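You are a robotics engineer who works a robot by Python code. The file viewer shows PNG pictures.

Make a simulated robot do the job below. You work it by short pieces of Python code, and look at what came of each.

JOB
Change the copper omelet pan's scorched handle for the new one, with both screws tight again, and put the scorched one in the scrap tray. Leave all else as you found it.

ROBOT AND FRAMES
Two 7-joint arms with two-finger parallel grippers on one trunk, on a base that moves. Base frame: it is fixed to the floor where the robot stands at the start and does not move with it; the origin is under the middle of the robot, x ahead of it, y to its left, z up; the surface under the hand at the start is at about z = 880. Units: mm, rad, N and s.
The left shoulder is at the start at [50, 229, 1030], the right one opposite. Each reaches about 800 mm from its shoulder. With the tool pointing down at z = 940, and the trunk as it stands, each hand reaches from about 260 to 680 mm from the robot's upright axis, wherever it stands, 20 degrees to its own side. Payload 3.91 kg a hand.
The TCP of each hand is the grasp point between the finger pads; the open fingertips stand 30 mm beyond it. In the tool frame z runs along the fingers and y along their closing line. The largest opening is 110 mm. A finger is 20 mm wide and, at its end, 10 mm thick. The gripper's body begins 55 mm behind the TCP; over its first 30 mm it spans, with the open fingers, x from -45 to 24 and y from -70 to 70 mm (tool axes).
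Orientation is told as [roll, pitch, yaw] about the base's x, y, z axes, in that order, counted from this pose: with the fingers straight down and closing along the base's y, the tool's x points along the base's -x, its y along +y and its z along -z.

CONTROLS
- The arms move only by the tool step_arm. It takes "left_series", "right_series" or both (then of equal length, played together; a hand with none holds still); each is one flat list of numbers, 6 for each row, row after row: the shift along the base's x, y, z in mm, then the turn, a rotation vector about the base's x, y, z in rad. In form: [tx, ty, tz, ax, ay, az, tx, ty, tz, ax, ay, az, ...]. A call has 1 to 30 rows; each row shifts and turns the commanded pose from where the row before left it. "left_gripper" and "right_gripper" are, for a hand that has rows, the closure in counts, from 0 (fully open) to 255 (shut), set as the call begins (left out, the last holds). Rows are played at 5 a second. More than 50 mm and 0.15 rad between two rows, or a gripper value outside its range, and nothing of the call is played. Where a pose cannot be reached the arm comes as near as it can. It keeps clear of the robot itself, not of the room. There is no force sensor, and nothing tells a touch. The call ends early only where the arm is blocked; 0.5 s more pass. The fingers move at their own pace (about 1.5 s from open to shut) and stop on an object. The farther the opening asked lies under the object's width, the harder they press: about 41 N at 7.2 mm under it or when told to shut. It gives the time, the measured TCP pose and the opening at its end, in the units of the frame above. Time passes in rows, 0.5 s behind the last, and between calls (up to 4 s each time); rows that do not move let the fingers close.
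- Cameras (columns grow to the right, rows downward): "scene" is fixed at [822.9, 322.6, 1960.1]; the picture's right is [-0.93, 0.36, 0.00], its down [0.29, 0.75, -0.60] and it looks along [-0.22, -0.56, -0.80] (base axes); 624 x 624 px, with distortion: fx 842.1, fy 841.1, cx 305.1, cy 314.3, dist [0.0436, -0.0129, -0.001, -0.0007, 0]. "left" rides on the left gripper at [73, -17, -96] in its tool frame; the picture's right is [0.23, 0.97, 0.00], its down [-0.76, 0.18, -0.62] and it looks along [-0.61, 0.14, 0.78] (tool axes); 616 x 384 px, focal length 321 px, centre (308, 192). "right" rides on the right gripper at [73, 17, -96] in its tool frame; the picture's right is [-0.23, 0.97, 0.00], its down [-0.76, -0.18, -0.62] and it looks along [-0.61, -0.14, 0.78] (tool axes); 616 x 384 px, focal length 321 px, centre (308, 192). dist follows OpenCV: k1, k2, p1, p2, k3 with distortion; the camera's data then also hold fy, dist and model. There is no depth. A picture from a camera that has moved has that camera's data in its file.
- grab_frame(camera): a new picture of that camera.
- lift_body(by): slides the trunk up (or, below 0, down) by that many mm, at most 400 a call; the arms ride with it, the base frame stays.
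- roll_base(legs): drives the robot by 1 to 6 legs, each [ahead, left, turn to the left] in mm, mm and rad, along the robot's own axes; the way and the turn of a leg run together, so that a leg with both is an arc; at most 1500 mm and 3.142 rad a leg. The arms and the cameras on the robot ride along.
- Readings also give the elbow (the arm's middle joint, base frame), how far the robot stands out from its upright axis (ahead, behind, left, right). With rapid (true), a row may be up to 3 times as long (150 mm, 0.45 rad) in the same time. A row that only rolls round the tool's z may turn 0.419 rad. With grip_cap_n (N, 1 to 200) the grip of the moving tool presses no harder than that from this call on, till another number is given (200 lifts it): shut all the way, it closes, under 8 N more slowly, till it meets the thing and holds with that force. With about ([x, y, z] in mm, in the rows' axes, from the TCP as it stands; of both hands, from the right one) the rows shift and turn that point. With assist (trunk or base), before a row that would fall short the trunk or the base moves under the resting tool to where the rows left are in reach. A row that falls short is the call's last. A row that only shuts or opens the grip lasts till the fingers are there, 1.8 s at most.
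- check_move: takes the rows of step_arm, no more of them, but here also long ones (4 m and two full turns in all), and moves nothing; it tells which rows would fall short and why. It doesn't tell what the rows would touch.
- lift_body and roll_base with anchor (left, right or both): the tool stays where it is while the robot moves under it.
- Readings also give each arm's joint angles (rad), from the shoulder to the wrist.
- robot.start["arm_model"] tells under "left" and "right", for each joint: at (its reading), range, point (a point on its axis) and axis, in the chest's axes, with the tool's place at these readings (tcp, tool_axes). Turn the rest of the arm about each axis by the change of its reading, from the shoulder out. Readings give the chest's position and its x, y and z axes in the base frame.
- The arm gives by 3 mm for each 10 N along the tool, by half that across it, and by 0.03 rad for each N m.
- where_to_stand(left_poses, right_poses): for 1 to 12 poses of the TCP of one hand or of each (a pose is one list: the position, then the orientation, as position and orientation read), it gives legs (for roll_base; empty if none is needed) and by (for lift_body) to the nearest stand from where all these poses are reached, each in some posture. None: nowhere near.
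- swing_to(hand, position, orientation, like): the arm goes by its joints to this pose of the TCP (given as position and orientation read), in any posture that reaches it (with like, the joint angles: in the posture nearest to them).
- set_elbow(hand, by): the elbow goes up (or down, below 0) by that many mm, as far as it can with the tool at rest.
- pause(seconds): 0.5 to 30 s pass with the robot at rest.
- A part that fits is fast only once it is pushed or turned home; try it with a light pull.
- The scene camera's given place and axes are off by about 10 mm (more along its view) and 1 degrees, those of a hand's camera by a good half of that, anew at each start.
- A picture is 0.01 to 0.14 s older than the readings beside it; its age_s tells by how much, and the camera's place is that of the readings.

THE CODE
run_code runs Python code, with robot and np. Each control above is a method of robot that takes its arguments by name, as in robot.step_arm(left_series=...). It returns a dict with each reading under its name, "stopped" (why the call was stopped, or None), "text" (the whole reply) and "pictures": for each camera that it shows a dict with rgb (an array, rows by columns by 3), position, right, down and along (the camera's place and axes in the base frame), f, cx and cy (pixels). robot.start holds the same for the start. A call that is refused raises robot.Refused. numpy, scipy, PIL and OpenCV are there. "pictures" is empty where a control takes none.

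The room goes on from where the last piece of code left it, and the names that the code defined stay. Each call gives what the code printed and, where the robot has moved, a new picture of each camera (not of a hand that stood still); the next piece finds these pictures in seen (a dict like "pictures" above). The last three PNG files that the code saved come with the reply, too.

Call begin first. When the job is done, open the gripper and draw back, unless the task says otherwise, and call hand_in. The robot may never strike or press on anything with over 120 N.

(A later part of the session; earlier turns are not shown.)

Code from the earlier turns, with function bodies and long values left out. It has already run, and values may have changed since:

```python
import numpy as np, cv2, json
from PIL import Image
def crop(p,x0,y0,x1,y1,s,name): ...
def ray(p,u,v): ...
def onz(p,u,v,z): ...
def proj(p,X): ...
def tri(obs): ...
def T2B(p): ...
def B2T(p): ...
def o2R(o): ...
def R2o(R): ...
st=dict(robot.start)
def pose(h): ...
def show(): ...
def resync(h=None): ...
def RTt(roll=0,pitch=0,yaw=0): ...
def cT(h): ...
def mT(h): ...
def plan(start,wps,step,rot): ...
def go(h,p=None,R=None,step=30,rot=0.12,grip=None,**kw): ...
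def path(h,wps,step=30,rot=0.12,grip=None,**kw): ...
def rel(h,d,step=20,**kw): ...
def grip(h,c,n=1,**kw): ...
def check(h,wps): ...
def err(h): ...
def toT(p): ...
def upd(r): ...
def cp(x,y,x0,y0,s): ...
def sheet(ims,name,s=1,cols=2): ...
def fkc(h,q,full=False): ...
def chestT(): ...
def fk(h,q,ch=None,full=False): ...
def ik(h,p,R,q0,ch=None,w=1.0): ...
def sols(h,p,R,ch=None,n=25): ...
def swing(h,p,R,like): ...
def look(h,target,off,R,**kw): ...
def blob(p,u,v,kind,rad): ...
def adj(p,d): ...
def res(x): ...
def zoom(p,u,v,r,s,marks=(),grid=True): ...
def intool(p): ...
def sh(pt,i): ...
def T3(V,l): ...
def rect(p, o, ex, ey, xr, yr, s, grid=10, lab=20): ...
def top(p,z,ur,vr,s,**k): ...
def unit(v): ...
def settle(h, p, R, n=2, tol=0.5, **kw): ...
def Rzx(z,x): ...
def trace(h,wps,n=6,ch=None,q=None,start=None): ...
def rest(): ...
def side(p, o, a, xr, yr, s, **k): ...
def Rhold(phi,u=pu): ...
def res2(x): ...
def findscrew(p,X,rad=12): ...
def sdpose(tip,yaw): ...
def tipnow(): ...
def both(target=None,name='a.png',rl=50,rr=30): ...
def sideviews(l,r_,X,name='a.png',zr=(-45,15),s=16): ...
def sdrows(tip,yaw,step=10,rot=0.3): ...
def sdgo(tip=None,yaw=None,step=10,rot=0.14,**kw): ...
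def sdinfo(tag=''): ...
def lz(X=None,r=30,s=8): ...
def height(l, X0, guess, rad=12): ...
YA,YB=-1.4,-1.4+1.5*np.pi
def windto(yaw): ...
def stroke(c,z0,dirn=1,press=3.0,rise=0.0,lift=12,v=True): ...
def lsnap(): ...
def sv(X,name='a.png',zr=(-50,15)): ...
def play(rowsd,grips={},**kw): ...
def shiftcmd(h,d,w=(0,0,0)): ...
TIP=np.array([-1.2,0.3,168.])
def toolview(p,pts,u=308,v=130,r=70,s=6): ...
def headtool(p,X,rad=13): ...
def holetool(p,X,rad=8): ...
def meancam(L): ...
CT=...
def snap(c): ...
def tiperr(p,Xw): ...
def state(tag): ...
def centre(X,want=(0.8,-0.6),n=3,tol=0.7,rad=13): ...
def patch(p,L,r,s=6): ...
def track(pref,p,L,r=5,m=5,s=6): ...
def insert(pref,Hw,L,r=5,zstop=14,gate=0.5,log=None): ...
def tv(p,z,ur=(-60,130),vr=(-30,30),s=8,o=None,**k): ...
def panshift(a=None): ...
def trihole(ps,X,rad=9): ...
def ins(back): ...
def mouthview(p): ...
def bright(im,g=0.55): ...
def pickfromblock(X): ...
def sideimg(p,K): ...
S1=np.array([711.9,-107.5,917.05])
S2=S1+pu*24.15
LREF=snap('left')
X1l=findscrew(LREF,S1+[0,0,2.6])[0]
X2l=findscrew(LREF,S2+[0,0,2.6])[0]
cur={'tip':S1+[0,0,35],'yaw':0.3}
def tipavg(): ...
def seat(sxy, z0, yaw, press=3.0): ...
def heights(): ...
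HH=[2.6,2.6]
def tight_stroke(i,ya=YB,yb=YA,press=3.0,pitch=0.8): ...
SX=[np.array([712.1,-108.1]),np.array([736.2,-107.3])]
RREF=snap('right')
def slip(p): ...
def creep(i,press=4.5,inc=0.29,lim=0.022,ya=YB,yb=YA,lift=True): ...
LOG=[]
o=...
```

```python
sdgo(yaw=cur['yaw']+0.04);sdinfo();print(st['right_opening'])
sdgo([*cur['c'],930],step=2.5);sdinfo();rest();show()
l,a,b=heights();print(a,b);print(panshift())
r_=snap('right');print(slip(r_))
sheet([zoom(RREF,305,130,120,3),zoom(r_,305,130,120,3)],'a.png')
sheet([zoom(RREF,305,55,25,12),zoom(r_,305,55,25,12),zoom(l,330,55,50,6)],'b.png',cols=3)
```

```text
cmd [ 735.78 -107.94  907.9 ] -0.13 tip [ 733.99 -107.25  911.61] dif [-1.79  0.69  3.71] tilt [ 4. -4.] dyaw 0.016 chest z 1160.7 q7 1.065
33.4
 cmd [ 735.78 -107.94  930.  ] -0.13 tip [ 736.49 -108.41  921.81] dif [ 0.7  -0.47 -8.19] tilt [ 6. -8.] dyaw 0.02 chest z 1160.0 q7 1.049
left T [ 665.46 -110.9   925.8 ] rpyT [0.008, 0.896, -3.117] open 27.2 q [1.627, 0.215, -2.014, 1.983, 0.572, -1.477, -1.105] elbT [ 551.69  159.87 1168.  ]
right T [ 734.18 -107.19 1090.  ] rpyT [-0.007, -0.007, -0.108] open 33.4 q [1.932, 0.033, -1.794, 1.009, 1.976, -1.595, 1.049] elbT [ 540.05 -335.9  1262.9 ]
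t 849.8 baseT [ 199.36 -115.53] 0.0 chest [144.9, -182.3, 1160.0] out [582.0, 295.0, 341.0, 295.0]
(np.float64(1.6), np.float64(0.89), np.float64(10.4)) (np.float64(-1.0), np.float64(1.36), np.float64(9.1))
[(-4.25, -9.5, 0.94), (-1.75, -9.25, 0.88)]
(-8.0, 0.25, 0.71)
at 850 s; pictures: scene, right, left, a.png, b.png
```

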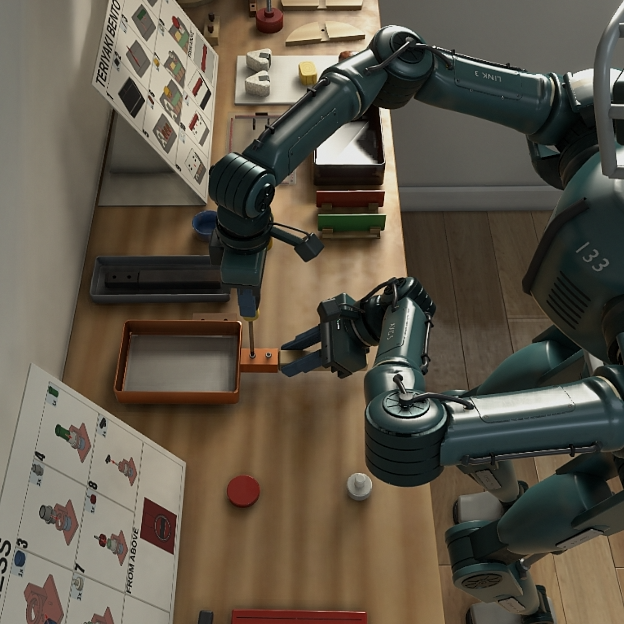

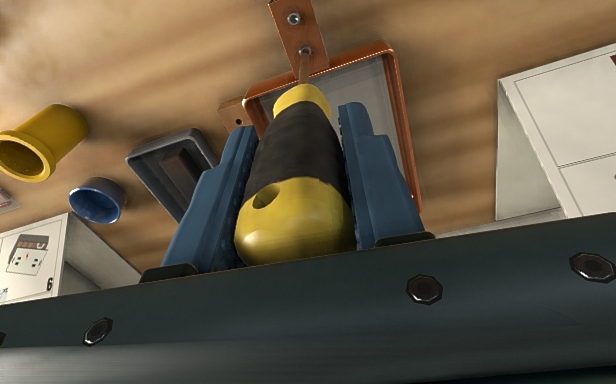

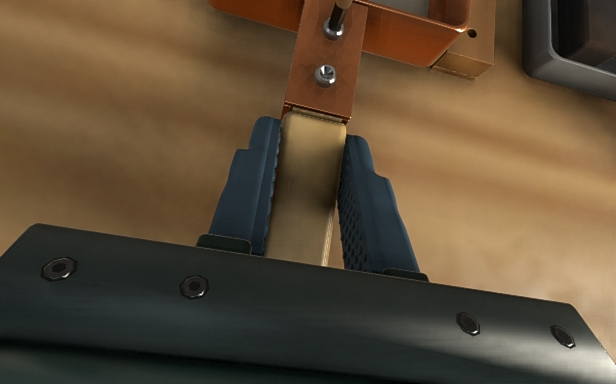

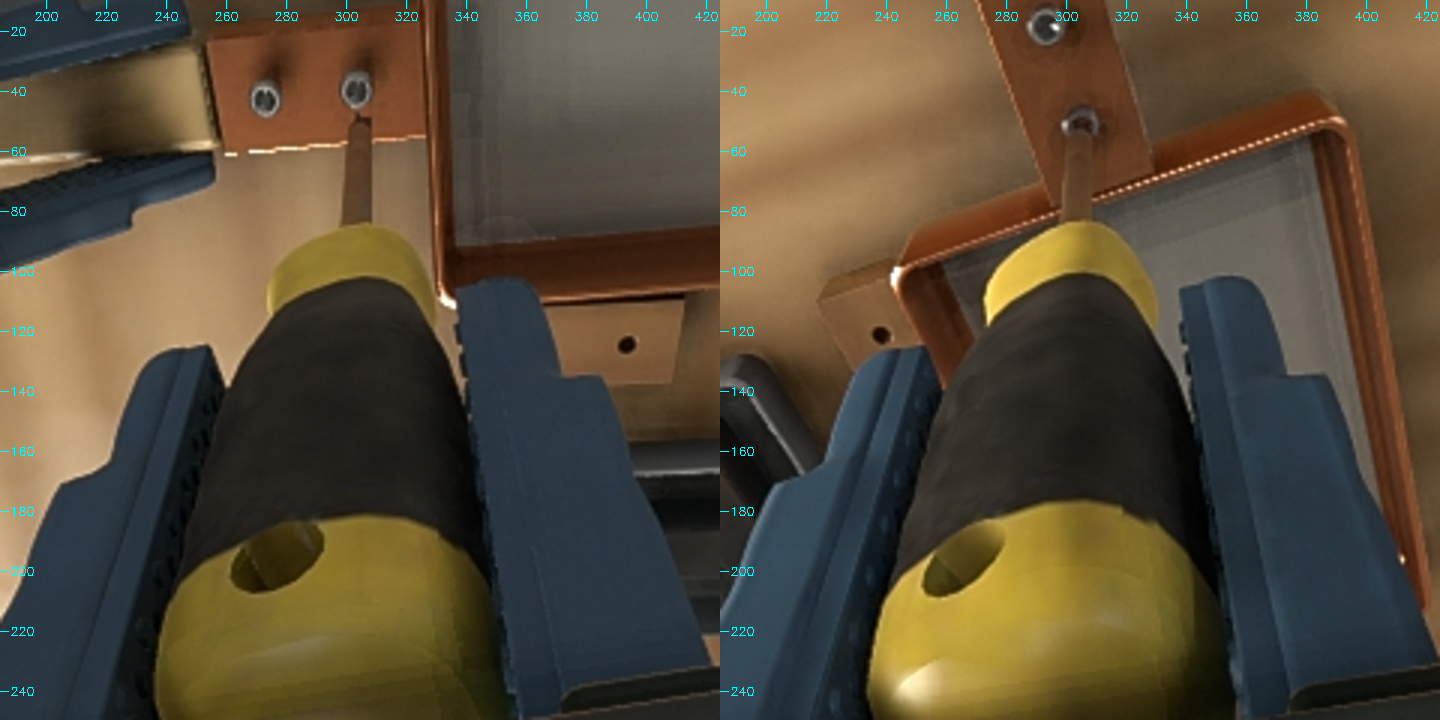

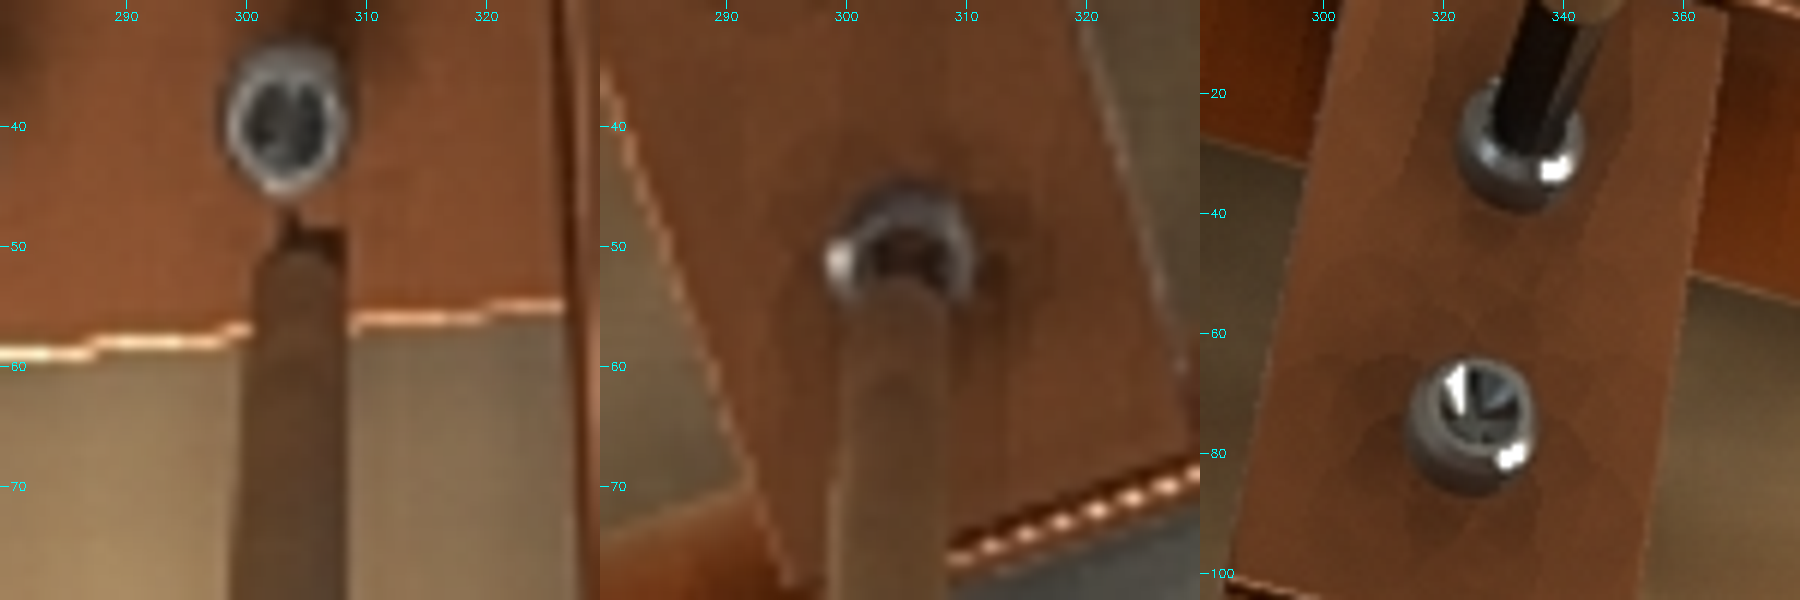

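```python
sdgo([*cur['c'],911],step=1.5);sdinfo();print(panshift(),mT('left')[0],err('left'))
for k in range(8):
    sdgo(yaw=cur['yaw']+0.02);dy=err('right')[1][2];print(round(cur['yaw'],2),dy,st['right_opening'],err('left')[1],slip(snap('right')))
    if dy<0.001: break
print(panshift())
```

```text
cmd [ 735.78 -107.94  911.  ] -0.13 tip [ 736.23 -107.03  911.5 ] dif [0.45 0.91 0.5 ] tilt [-3. -7.] dyaw 0.018 chest z 1159.1 q7 1.052
[(-1.75, -4.75, 0.94), (0.75, -4.5, 0.94)] [ 664.93 -109.5   917.6 ] (array([-1.56,  0.16,  0.1 ]), [-0.001, -0.0038, -0.0146])
-0.11 0.003 33.4 [-0.0003, -0.0038, -0.0108] (-8.0, 0.25, 0.7)
-0.09 0.001 33.4 [-0.0023, -0.0008, -0.0131] (-8.0, 0.0, 0.71)
-0.07 0.007 33.4 [-0.0023, -0.0008, -0.0131] (-8.0, 0.25, 0.72)
-0.05 0.004 33.4 [-0.0023, -0.0008, -0.0111] (-8.0, 0.0, 0.72)
-0.03 -0.002 33.4 [-0.001, -0.0008, -0.0096] (-8.0, 0.0, 0.72)
[(-1.75, -4.25, 0.94), (0.75, -4.0, 0.95)]
at 855 s; pictures: scene, right, left
```

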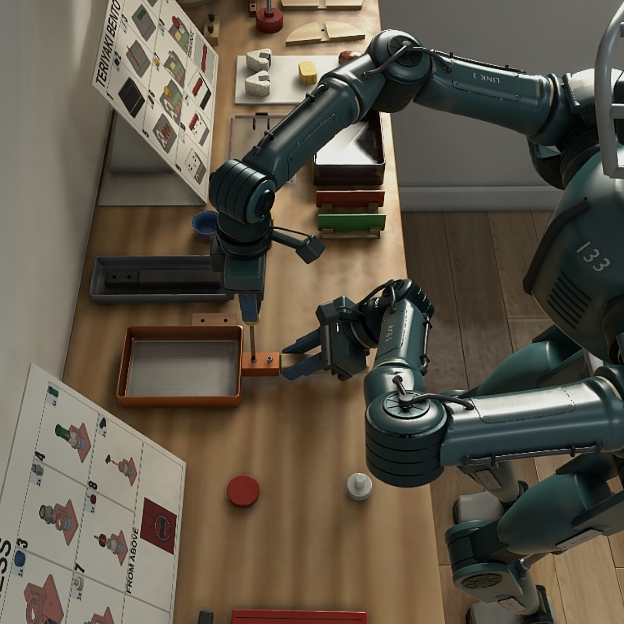

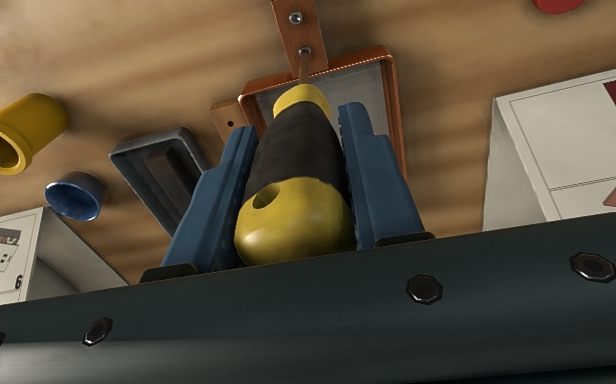

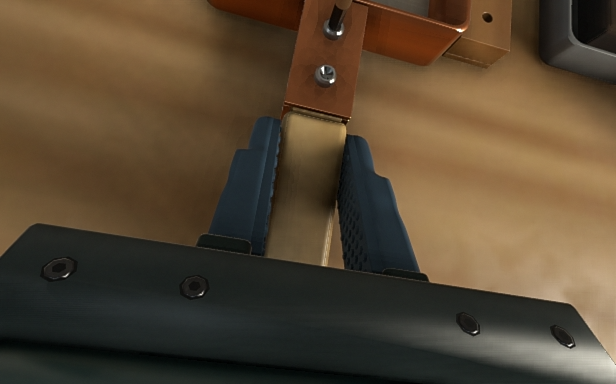

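```python
sa=snap('scene');zl=mT('left')[0][2]
for z in(913,915,917,920,930):
    sdgo([*cur['c'],z],step=1.5 if z<925 else 3);s_=panshift(sa);print(z,tipavg(),err('right')[1][2],mT('left')[0],s_)
    if abs(s_[0][1])>0.9: break
l=lsnap();r_=snap('right')
sheet([zoom(RREF,305,55,25,12),zoom(r_,305,55,25,12),zoom(l,330,55,50,6)],'b.png',cols=3)
```

```text
913 [ 734.91 -107.46  912.82] 0.002 [ 664.63 -109.82  917.9 ] [(0.0, 0.0, 1.0), (0.0, 0.0, 1.0)]
915 [ 734.69 -104.95  914.53] 0.001 [ 664.63 -109.82  917.9 ] [(0.0, 0.0, 1.0), (0.0, 0.0, 0.99)]
917 [ 735.31 -107.33  915.79] 0.001 [ 664.63 -109.82  917.9 ] [(0.0, 0.0, 1.0), (0.0, 0.0, 0.99)]
920 [ 734.51 -105.93  919.45] 0.001 [ 664.63 -109.82  917.9 ] [(0.0, 0.0, 1.0), (0.0, 0.0, 0.99)]
930 [ 735.55 -106.28  930.4 ] 0.001 [ 664.54 -109.86  918.  ] [(0.0, 0.0, 1.0), (0.0, 0.0, 0.99)]
at 859 s; pictures: scene, right, b.png
```

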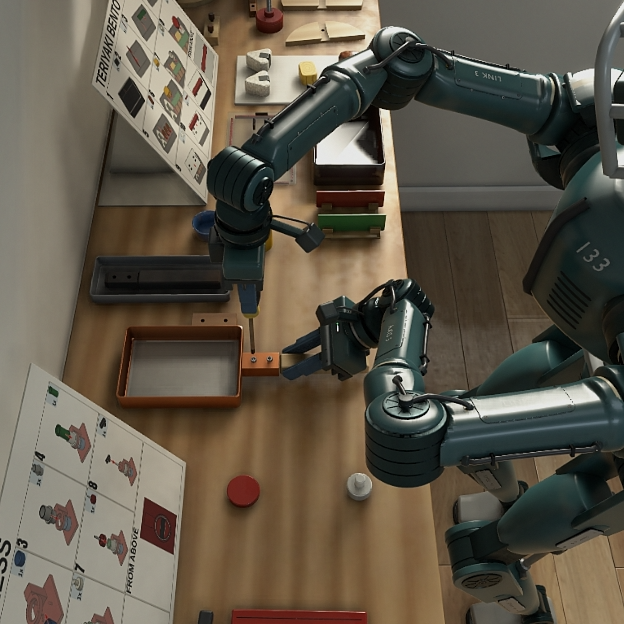

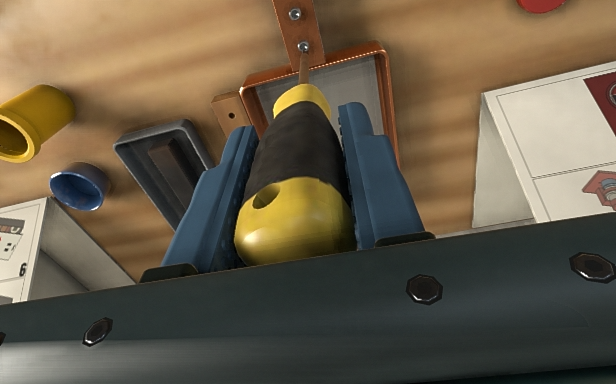

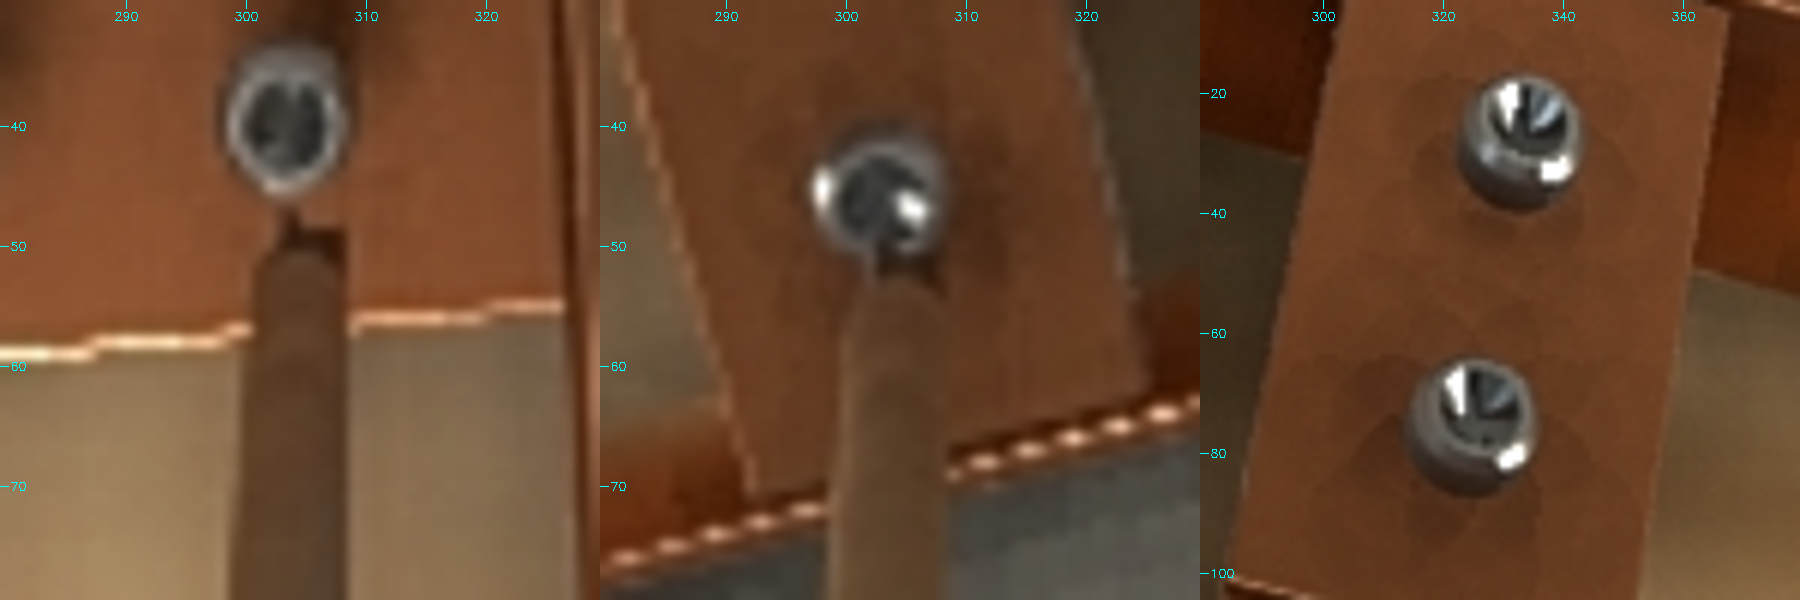

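```python
cR=CT['right'];d=onz(cR,304.3,52.0,168)-onz(cR,304.5,49.5,168);print(d)
TIP=TIP+d;cur['tip']=cT('right')[0]+cT('right')[1]@TIP
RREF=snap('right');LREF=snap('left')
X1l=findscrew(LREF,S1+[0,0,1.3])[0];X2l=findscrew(LREF,S2)[0];print(X1l,X2l)
sdgo([711.5,-107.8,932],step=6);sdgo(yaw=1.7,rot=0.145);sdgo([711.5,-107.8,926],step=4);rest();print(tipavg())
r_=snap('right');Xr=findscrew(r_,S1+[0,0,1.3],8)[0];print(Xr)
sv((X1l,Xr));
```

```text
[-1.74 -0.58  0.  ]
[ 711.61 -107.18  918.35] [ 735.6  -107.24  917.05]
[ 709.99 -105.68  925.31]
[ 710.96 -108.06  918.35]
n [-0.21 -0.98 -0.  ]
n [ 0.99 -0.17  0.  ]
at 865 s; pictures: scene, right, a.png
```

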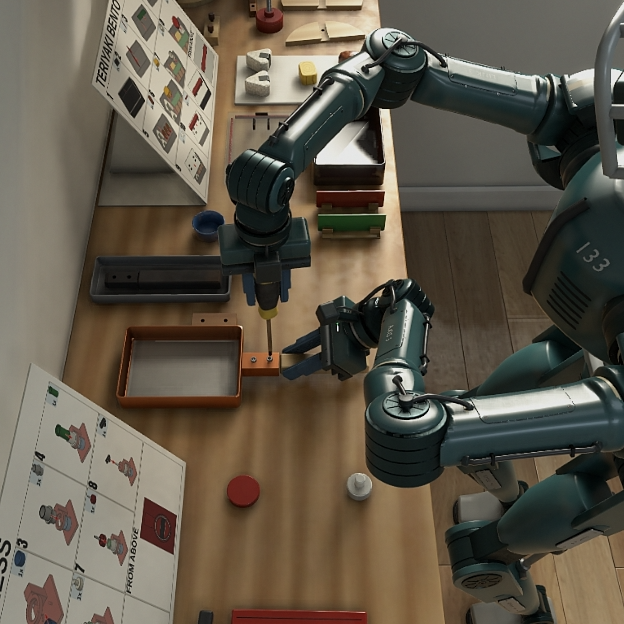

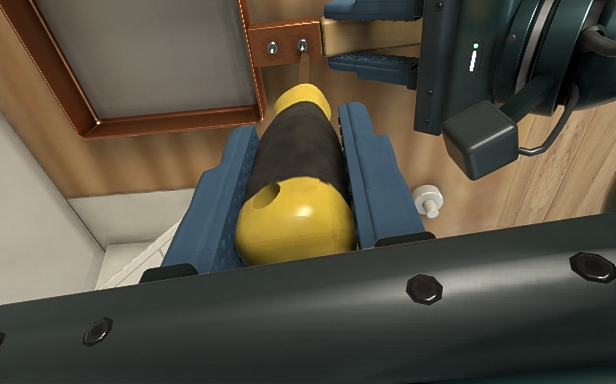

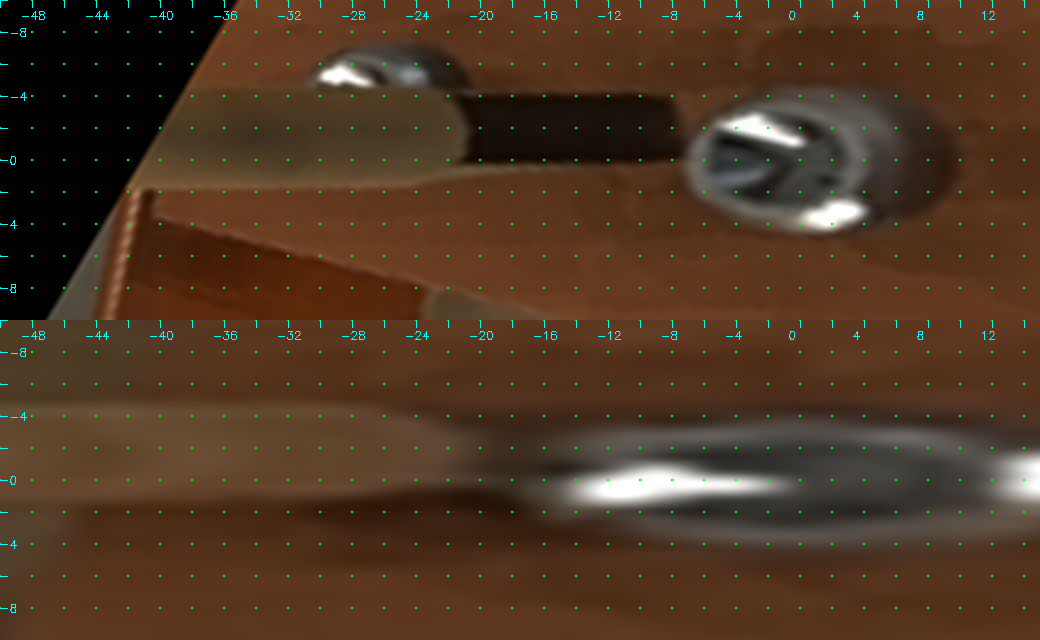

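```python
def heights():
    l=lsnap();return l,height(l,X1l-[0,0,1.3],HH[0]),height(l,X2l,0)
SX[0]=np.array([711.5,-107.9]);HH=[1.3,0];LOG=[zoom(LREF,330,50,42,6)]
sdgo([711.5,-107.9,931],step=4)
tight_stroke(0)
o=creep(0,inc=0.2,lim=0.023);print(o)
LOG.append(zoom(lsnap(),330,50,42,6));sheet(LOG,'a.png',cols=4)
```

```text
seat: hover err [ 0.28 -0.2 ] tip [ 712.05 -108.9   913.69] over -0.0
end tip [ 712.72 -109.06  912.01] dyaw 0.005
heights (np.float64(0.8), np.float64(0.01), np.float64(10.5)) (np.float64(-0.3), np.float64(3.84), np.float64(7.0))
seat: hover err [-0.52  0.7 ] tip [ 712.48 -109.1   912.67] over -0.5
3.11 dyaw 0.007 tip [ 712.09 -108.35  912.58] slip (1.0, -0.75, 0.95) open 33.4 Lyaw -0.007
2.91 dyaw 0.005 tip [ 712.5  -107.92  912.39] slip (0.75, -0.75, 0.95) open 33.4 Lyaw -0.007
2.71 dyaw 0.01 tip [ 712.18 -107.64  912.46] slip (0.75, -0.75, 0.94) open 33.4 Lyaw -0.007
2.51 dyaw 0.007 tip [ 712.55 -108.74  912.57] slip (1.0, -0.75, 0.9) open 33.4 Lyaw -0.007
2.31 dyaw 0.011 tip [ 712.32 -108.11  911.91] slip (2.25, -1.25, 0.88) open 33.4 Lyaw -0.007
2.11 dyaw 0.005 tip [ 712.02 -108.14  911.98] slip (3.0, -1.75, 0.85) open 33.4 Lyaw -0.007
1.91 dyaw 0.011 tip [ 711.84 -107.66  913.21] slip (3.0, -1.75, 0.84) open 33.4 Lyaw -0.007
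1.71 dyaw 0.005 tip [ 712.29 -108.15  912.85] slip (2.25, -1.5, 0.85) open 33.4 Lyaw -0.007
1.51 dyaw 0.011 tip [ 713.16 -108.08  912.52] slip (2.0, -1.25, 0.86) open 33.4 Lyaw -0.007
1.31 dyaw 0.012 tip [ 713.65 -107.28  912.37] slip (1.75, -1.0, 0.89) open 33.4 Lyaw -0.007
1.11 dyaw 0.006 tip [ 713.45 -107.57  912.1 ] slip (1.0, -0.5, 0.92) open 33.4 Lyaw -0.007
0.91 dyaw 0.01 tip [ 713.04 -108.56  912.77] slip (0.75, -0.25, 0.95) open 33.4 Lyaw -0.007
0.71 dyaw 0.005 tip [ 712.49 -107.9   911.94] slip (0.75, -0.25, 0.97) open 33.4 Lyaw -0.007
0.51 dyaw 0.008 tip [ 712.58 -108.71  912.46] slip (0.25, 0.0, 0.98) open 33.4 Lyaw -0.007
0.31 dyaw 0.004 tip [ 713.26 -108.29  911.57] slip (0.25, 0.0, 0.99) open 33.4 Lyaw -0.007
0.11 dyaw 0.005 tip [ 713.19 -109.32  911.64] slip (0.25, 0.0, 0.99) open 33.4 Lyaw -0.007
-0.09 dyaw 0.006 tip [ 713.41 -108.15  911.48] slip (0.0, 0.25, 1.0) open 33.4 Lyaw -0.007
-0.29 dyaw 0.006 tip [ 712.65 -108.    912.11] slip (-0.25, 0.25, 0.97) open 33.4 Lyaw -0.007
-0.49 dyaw 0.005 tip [ 713.42 -108.48  911.94] slip (0.0, 0.25, 0.96) open 33.4 Lyaw -0.007
-0.69 dyaw 0.005 tip [ 713.51 -108.79  912.06] slip (0.25, 0.25, 0.95) open 33.4 Lyaw -0.007
-0.89 dyaw 0.007 tip [ 713.14 -108.91  912.12] slip (0.25, 0.25, 0.95) open 33.4 Lyaw -0.007
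-1.09 dyaw 0.009 tip [ 712.68 -108.71  911.87] slip (0.25, 0.0, 0.96) open 33.4 Lyaw -0.007
-1.29 dyaw 0.005 tip [ 713.06 -108.21  912.02] slip (0.25, 0.0, 0.97) open 33.4 Lyaw -0.007
-1.4 dyaw 0.012 tip [ 713.77 -108.45  911.71] slip (0.25, 0.0, 0.97) open 33.4 Lyaw -0.007
heights (np.float64(0.3), np.float64(0.04), np.float64(10.3)) (np.float64(-0.45), np.float64(3.68), np.float64(7.1))
free
at 911 s; pictures: scene, right
```

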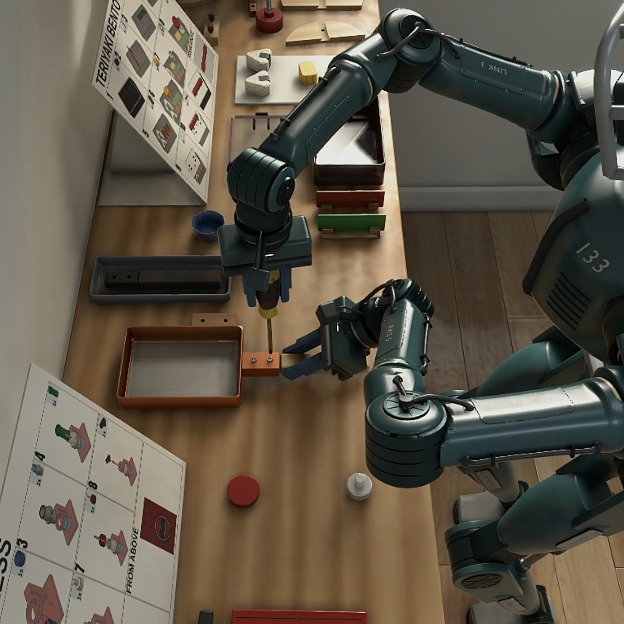

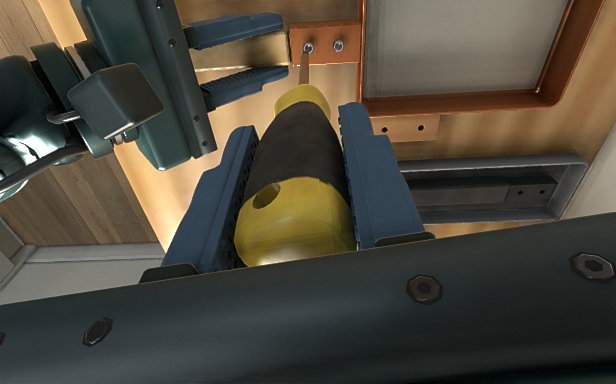

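```python
SX[0]=np.array([712.4,-108.1])
def creep2(i,press=4.5,inc=0.12,lim=0.022,ya=YB,yb=YA):
    z0=912.2+max(HH[i],0);c,over=seat(SX[i],z0,ya,press);cur['c']=c
    if over>2.4: sdgo([*c,z0+14],step=3);print('not seated');return 'miss'
    y=ya;rec=[]
    while y>yb+1e-6:
        y=max(yb,y-inc);sdgo(yaw=y,rot=0.06);dy=err('right')[1][2];z=tipnow()[2];rec.append((round(y,2),round(dy,3),round(z,1),st['right_opening'],round(err('left')[1][2],3)))
        if dy>lim or z-z0>3: print(rec);return 'tight?'
    print(rec);return 'free'
o=creep2(0);print(o,slip(snap('right')))
Image.fromarray(zoom(lsnap(),330,55,50,7)).save('a.png')
```

```text
seat: hover err [ 0.43 -0.37] tip [ 711.12 -109.22  912.05] over -0.4
[(3.19, 0.01, np.float64(912.5), 33.4, -0.006), (3.07, 0.002, np.float64(912.5), 33.4, -0.006), (2.95, 0.01, np.float64(912.1), 33.4, -0.006), (2.83, 0.004, np.float64(911.7), 33.4, -0.006), (2.71, 0.01, np.float64(912.6), 33.4, -0.006), (2.59, 0.01, np.float64(912.0), 33.4, -0.006), (2.47, 0.007, np.float64(912.0), 33.4, -0.006), (2.35, 0.003, np.float64(911.0), 33.4, -0.006), (2.23, 0.005, np.float64(911.0), 33.4, -0.006), (2.11, 0.004, np.float64(911.3), 33.4, -0.006), (1.99, 0.004, np.float64(912.3), 33.4, -0.006), (1.87, 0.001, np.float64(912.2), 33.4, -0.006), (1.75, 0.002, np.float64(910.9), 33.4, -0.006), (1.63, 0.009, np.float64(912.5), 33.4, -0.006), (1.51, 0.004, np.float64(913.1), 33.4, -0.006), (1.39, 0.01, np.float64(913.1), 33.4, -0.006), (1.27, 0.012, np.float64(912.4), 33.4, -0.006), (1.15, 0.005, np.float64(911.3), 33.4, -0.006), (1.03, 0.008, np.float64(911.3), 33.4, -0.006), (0.91, -0.0, np.float64(912.2), 33.4, -0.006), (0.79, 0.007, np.float64(912.2), 33.4, -0.006), (0.67, 0.009, np.float64(911.1), 33.4, -0.006), (0.55, 0.006, np.float64(911.0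), 33.4, -0.006), (0.43, 0.003, np.float64(911.0), 33.4, -0.006), (0.31, 0.005, np.float64(911.0), 33.4, -0.006), (0.19, 0.012, np.float64(911.1), 33.4, -0.006), (0.07, 0.018, np.float64(911.4), 33.4, -0.006), (-0.05, 0.012, np.float64(911.4), 33.4, -0.006), (-0.17, 0.03, np.float64(911.7), 33.4, -0.01)]
tight? (0.0, 0.0, 0.99)
at 939 s; pictures: scene, right, a.png
```

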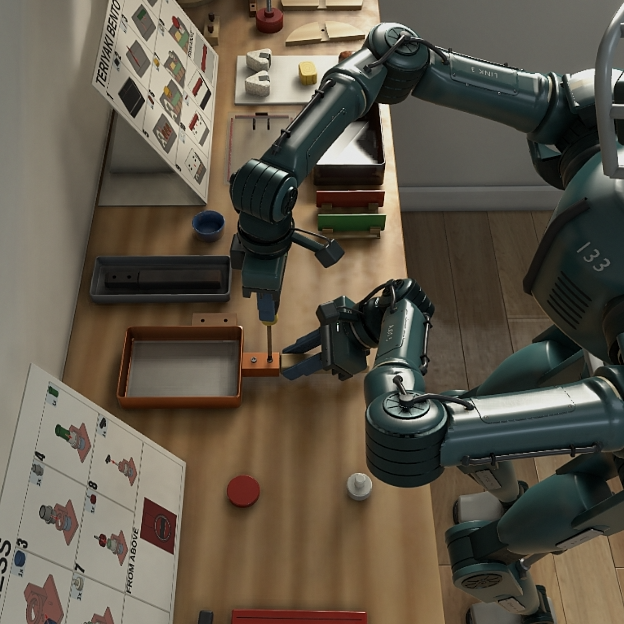

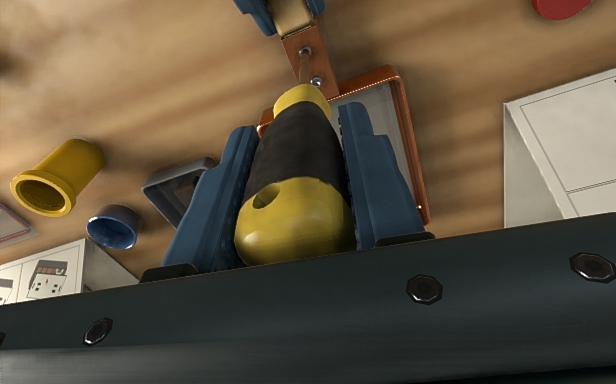

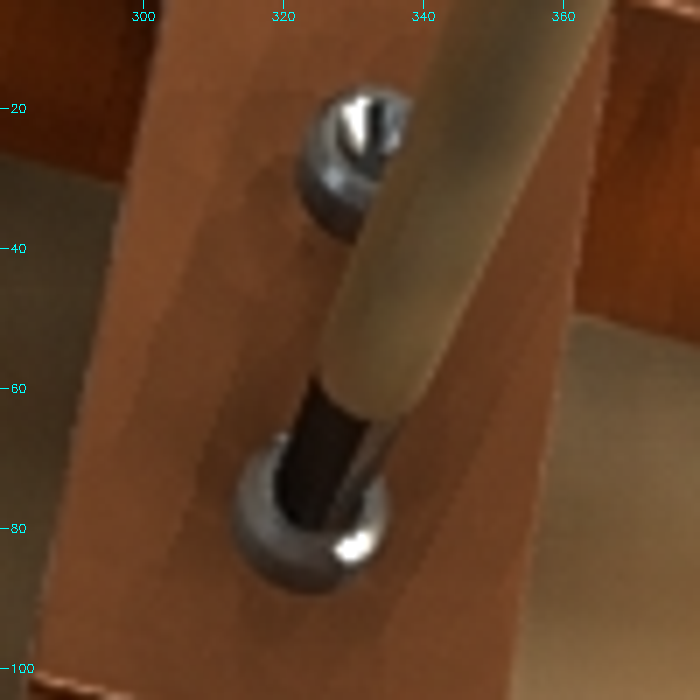

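```python
for k in range(5):
    sdgo(yaw=cur['yaw']-0.025);dy=err('right')[1][2];sl=slip(snap('right'));print(round(cur['yaw'],3),dy,round(tipnow()[2],1),st['right_opening'],err('left')[1][2],sl)
    if dy>0.04 or abs(sl[0])>2.5: break
print(panshift())
sdgo([*cur['c'],910.3],step=2)
for k in range(12):
    sdgo(yaw=cur['yaw']+0.02);dy=err('right')[1][2];print(round(cur['yaw'],3),dy,err('left')[1][2])
    if dy<0.001: break
sa=snap('scene')
for z in(913,915,917,920,935):
    sdgo([*cur['c'],z],step=1.5 if z<925 else 3);s_=panshift(sa);print(z,tipavg(),err('right')[1][2],mT('left')[0],s_)
    if abs(s_[0][1])>0.9: break
print(panshift())
```

```text
-0.193 0.044 911.4 33.4 -0.0196 (-0.25, 0.0, 0.99)
[(-1.25, -4.5, 0.94), (1.25, -4.0, 0.95)]
-0.173 0.025 -0.018
-0.153 0.011 -0.0166
-0.133 -0.0 -0.0126
913 [ 712.24 -109.28  911.31] 0.001 [ 665.05 -110.09  917.7 ] [(0.0, 0.0, 1.0), (0.0, 0.0, 0.99)]
915 [ 712.11 -109.15  911.94] 0.003 [ 664.77 -109.34  917.5 ] [(0.0, 0.0, 1.0), (0.0, 0.0, 0.99)]
917 [ 711.17 -108.66  916.93] 0.003 [ 664.77 -109.34  917.4 ] [(0.0, 0.25, 0.99), (0.0, 0.25, 0.98)]
920 [ 711.74 -107.06  919.94] 0.003 [ 664.77 -109.34  917.4 ] [(0.0, 0.25, 0.99), (-0.25, 0.25, 0.98)]
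935 [ 711.33 -108.22  934.99] 0.003 [ 664.86 -109.31  917.4 ] [(0.0, 0.25, 0.99), (-0.25, 0.25, 0.98)]
[(-1.25, -4.5, 0.94), (1.0, -4.0, 0.96)]
at 946 s; pictures: scene, right
```

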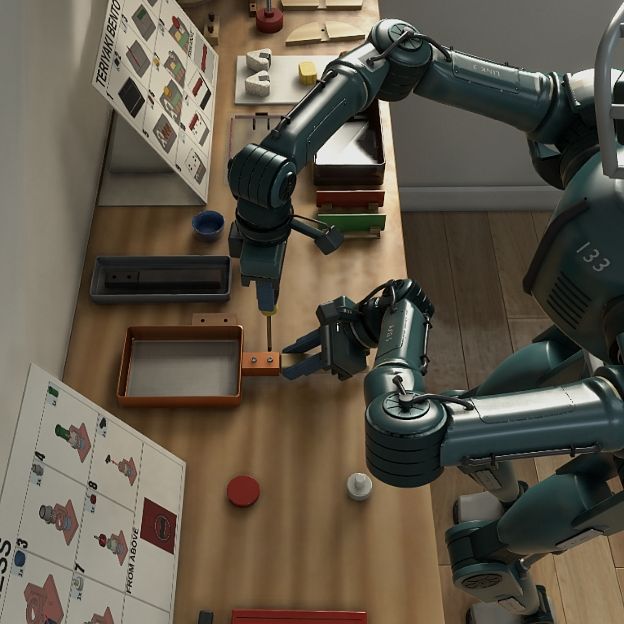

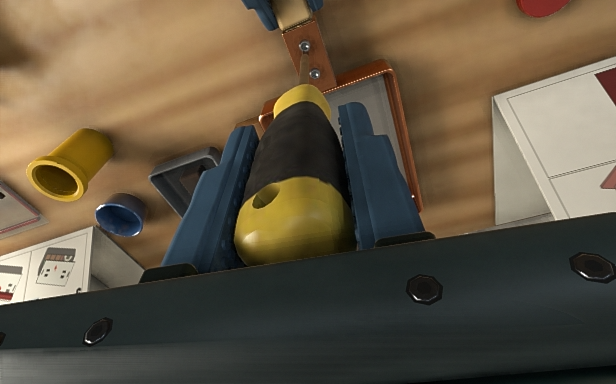

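```python
show()
```

```text
left T [ 664.86 -109.31  917.4 ] rpyT [0.003, 0.87, -3.119] open 27.2 q [1.616, 0.215, -2.018, 1.97, 0.586, -1.461, -1.11] elbT [ 552.57  158.38 1165.8 ]
right T [ 708.49 -107.37 1104.2 ] rpyT [0.003, 0.0, -0.13] open 33.4 q [1.918, 0.094, -1.679, 1.143, 1.916, -1.646, 1.176] elbT [ 544.27 -357.82 1262.9 ]
t 946.1 baseT [ 199.36 -115.53] 0.0 chest [143.5, -181.9, 1159.1] out [556.0, 295.0, 341.0, 303.0]
at 946 s; pictures: none, as the robot has not moved
```

```python
print(SX,HH,YA,YB,cur,TIP)
l=snap('left');s=snap('scene');r_=snap('right')
from PIL import Image
Image.fromarray(l['rgb']).resize((1232,768),Image.BICUBIC).save('a.png')
Image.fromarray(s['rgb']).resize((1248,1248),Image.BICUBIC).save('b.png')
```

```text
[array([ 712.4, -108.1]), array([ 736.2, -107.3])] [np.float64(0.3), 0] -1.4 3.3123889803846898 {'tip': array([ 712.27, -109.2 ,  935.  ]), 'yaw': -0.13261101961531224, 'c': array([ 712.27, -109.2 ])} [ -2.94  -0.28 168.  ]
at 946 s; pictures: a.png, b.png
```

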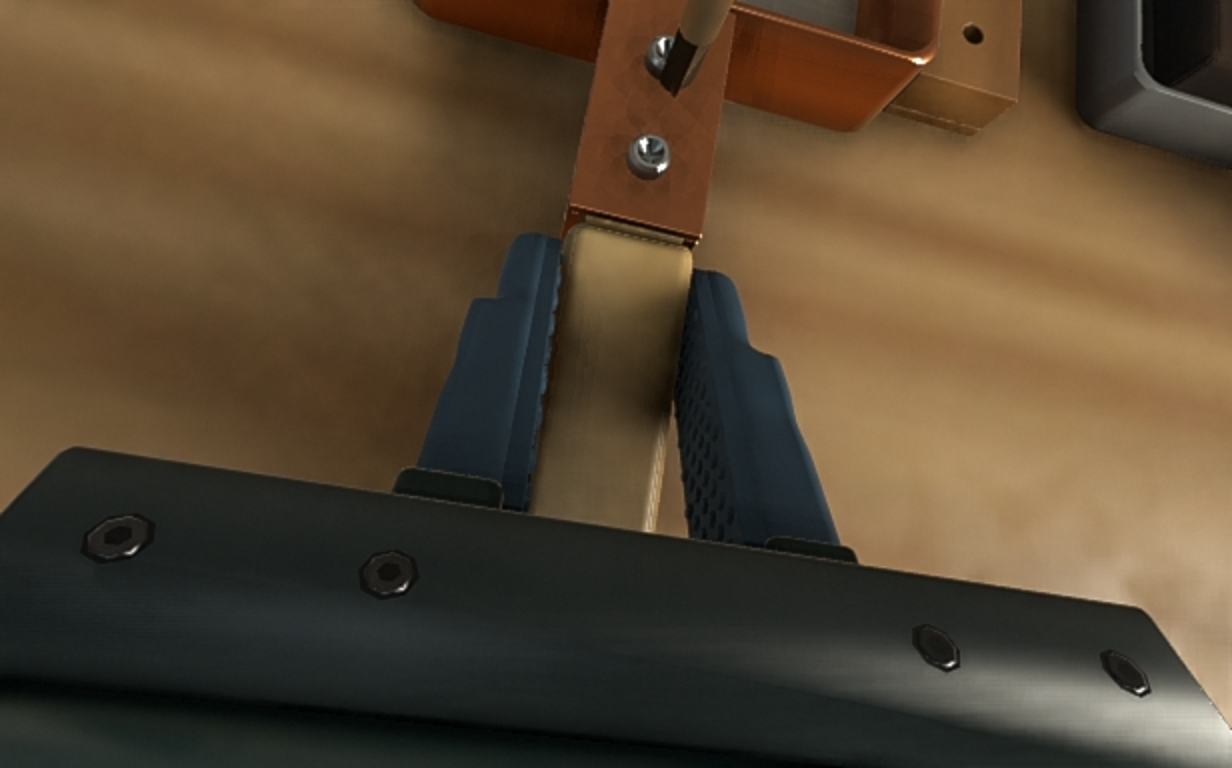

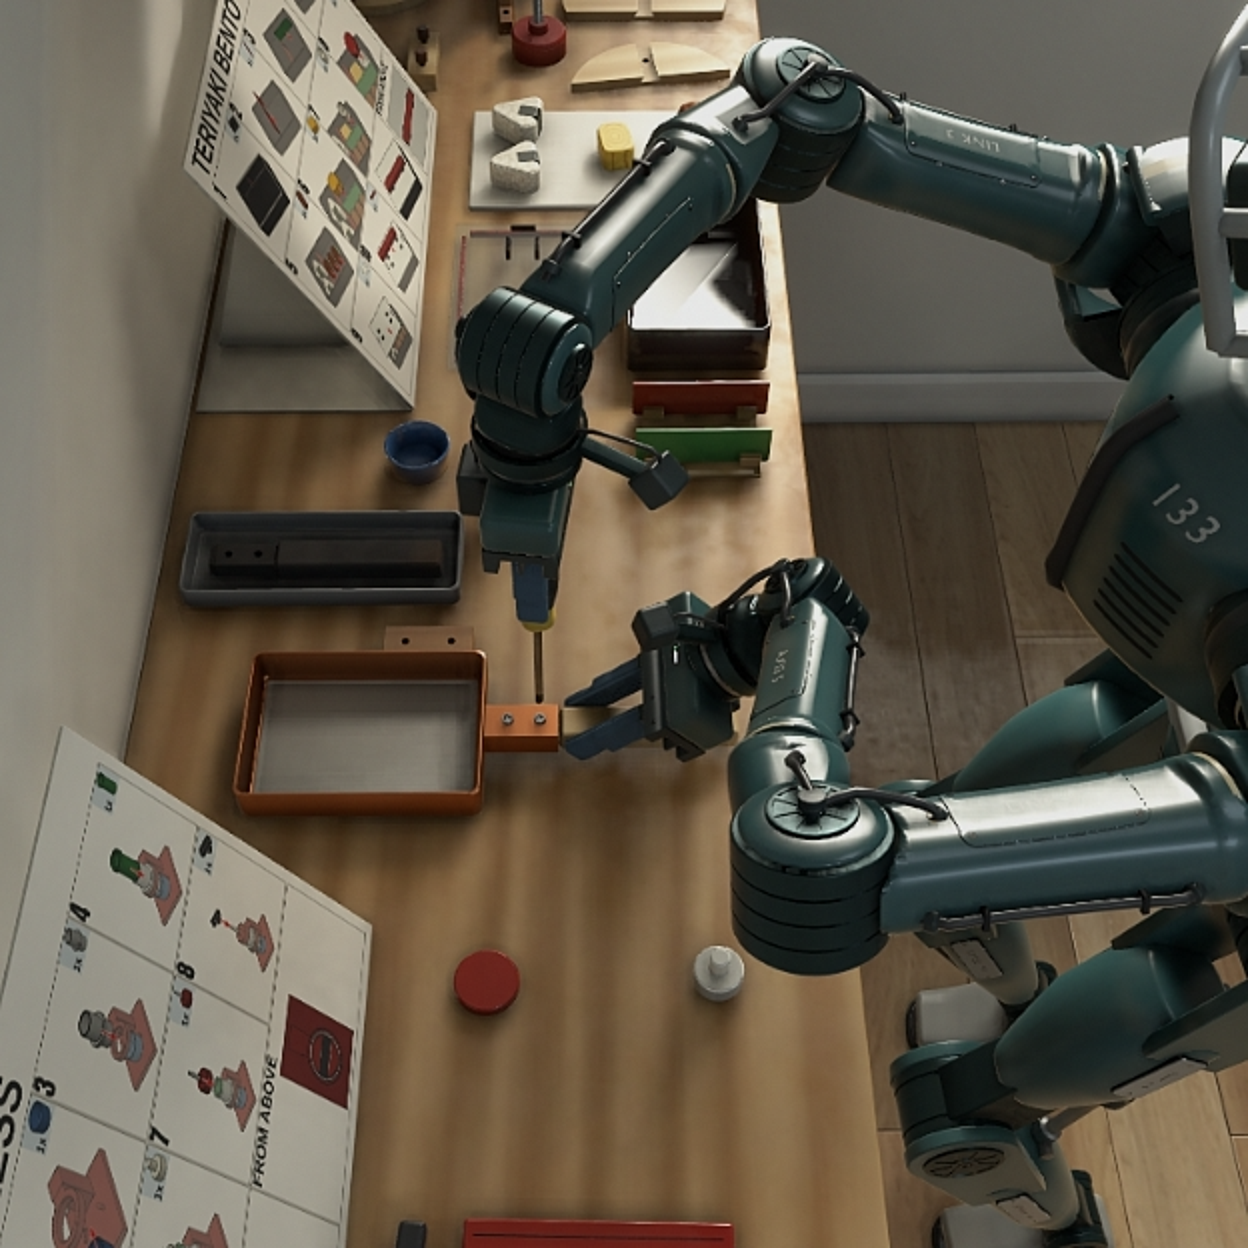

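```python
sdgo([735.8,-107.6,935],step=8)
c,over=seat(np.array([735.8,-107.6]),912.2,-0.08,3.5)
print(c,over,err('right'),err('left'))
l=snap('left');Image.fromarray(zoom(l,325,50,50,8)).save('a.png')
```

```text
seat: hover err [ 0.02 -0.37] tip [ 735.77 -108.51  911.38] over -0.8
[ 737.05 -108.85] -0.8169233268206426 (array([-1.56,  1.01,  2.5 ]), [-0.0022, 0.0001, 0.001]) (array([-1.59,  0.25, -0.1 ]), [-0.0011, 0.0002, -0.0096])
at 951 s; pictures: scene, right, a.png
```

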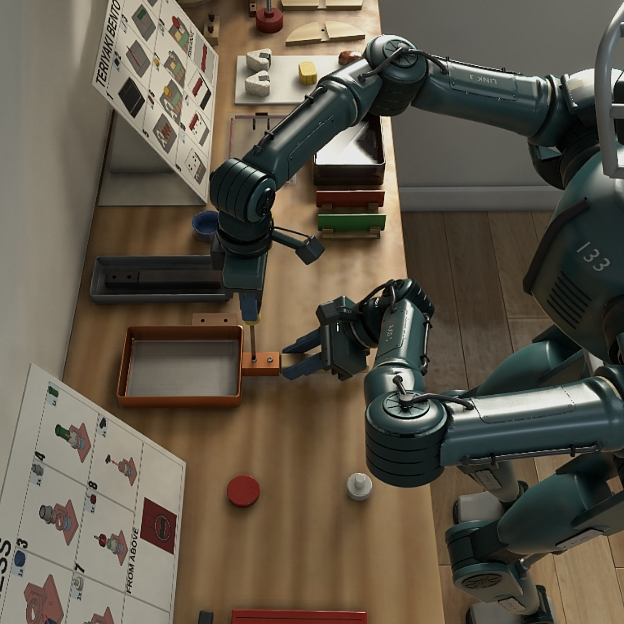

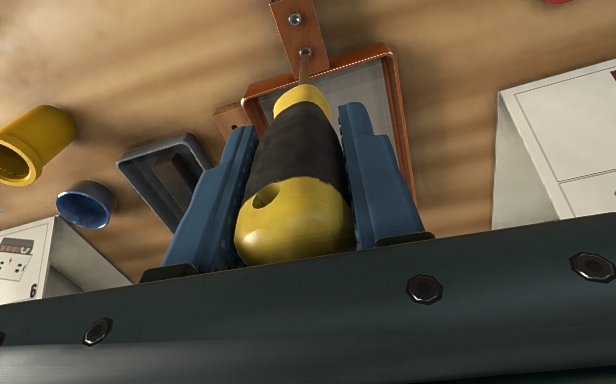

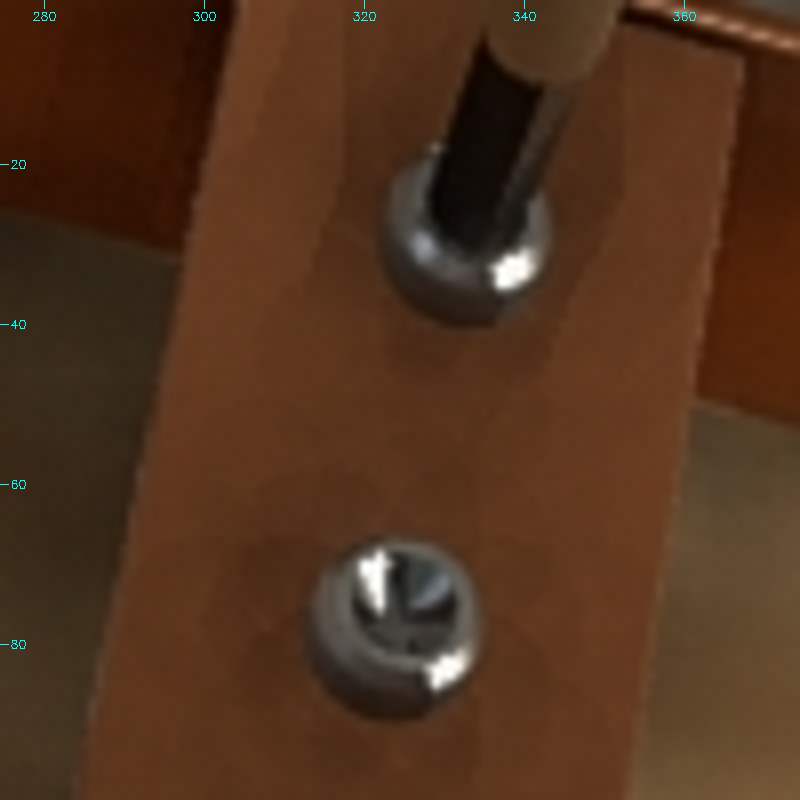

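```python
sdgo([*c,907.7])
y=cur['yaw'];rec=[]
while y>-0.6:
    y-=0.025;sdgo(yaw=y,rot=0.06);dy=err('right')[1][2];rec.append((round(y,3),round(dy,4),round(mT('right')[0][2],1),st['right_opening'],round(err('left')[1][2],3)))
    if dy>0.026: break
for r in rec: print(r)
```

```text
(-0.105, 0.007, np.float64(1080.1), 33.4, -0.01)
(-0.13, 0.027, np.float64(1078.8), 33.4, -0.01)
at 953 s; pictures: scene
```

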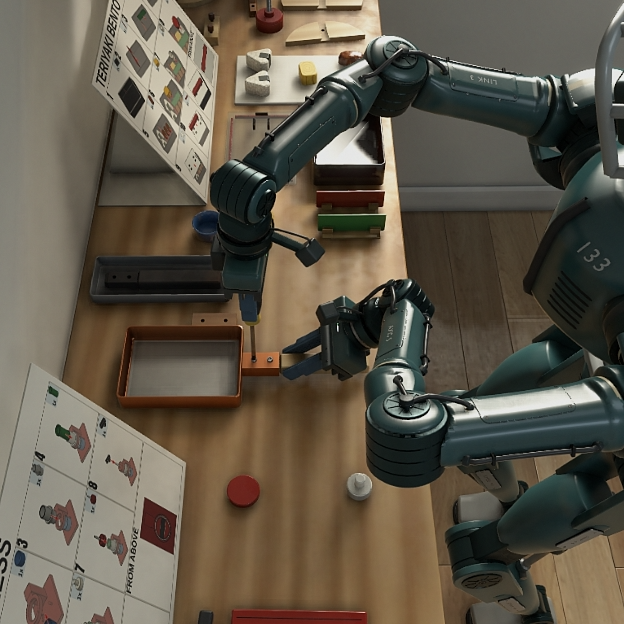

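```python
y=cur['yaw']-0.013;sdgo(yaw=y,rot=0.06);print('twist',err('right')[1][2])
sdgo([*c,910.0])
for i in range(8):
    dy=err('right')[1][2];print(round(cur['yaw'],3),dy)
    if dy<=0.001: break
    sdgo(yaw=cur['yaw']+min(0.02,dy+0.001),rot=0.06)
z0l=mT('left')[0][2]
for z in (912,914,916,919,923):
    sdgo([*c,z],step=2);e=err('right');print(z,e,err('left'))
    if e[0][2]<-2.5: print('stuck');break
l=snap('left');Image.fromarray(zoom(l,325,50,50,8)).save('a.png');print(panshift())
```

```text
twist 0.034
-0.143 0.033
-0.123 0.017
-0.105 0.007
-0.097 0.008
-0.088 -0.0
912 (array([-1.  ,  1.23,  0.8 ]), [-0.0056, 0.0075, -0.001]) (array([-1.6 ,  0.57, -0.1 ]), [-0.0011, 0.0012, -0.0116])
914 (array([-1.24,  1.03, -1.2 ]), [-0.0048, 0.0054, 0.001]) (array([-1.57,  0.48, -0.1 ]), [-0.0011, 0.0022, -0.0096])
916 (array([-1.35,  0.45, -0.  ]), [0.0011, 0.0039, 0.008]) (array([-1.53,  0.38, -0.1 ]), [-0.0011, 0.0022, -0.0096])
919 (array([-0.82,  0.76, -0.4 ]), [-0.0001, 0.0019, 0.004]) (array([-1.53,  0.38, -0.1 ]), [-0.0024, 0.0022, -0.0111])
923 (array([ 0.13, -0.06, -0.7 ]), [-0.0001, 0.0019, 0.004]) (array([-1.53,  0.38, -0.1 ]), [-0.0024, 0.0022, -0.0111])
[(-1.5, -4.25, 0.94), (0.75, -4.0, 0.96)]
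at 958 s; pictures: scene, right, a.png
```

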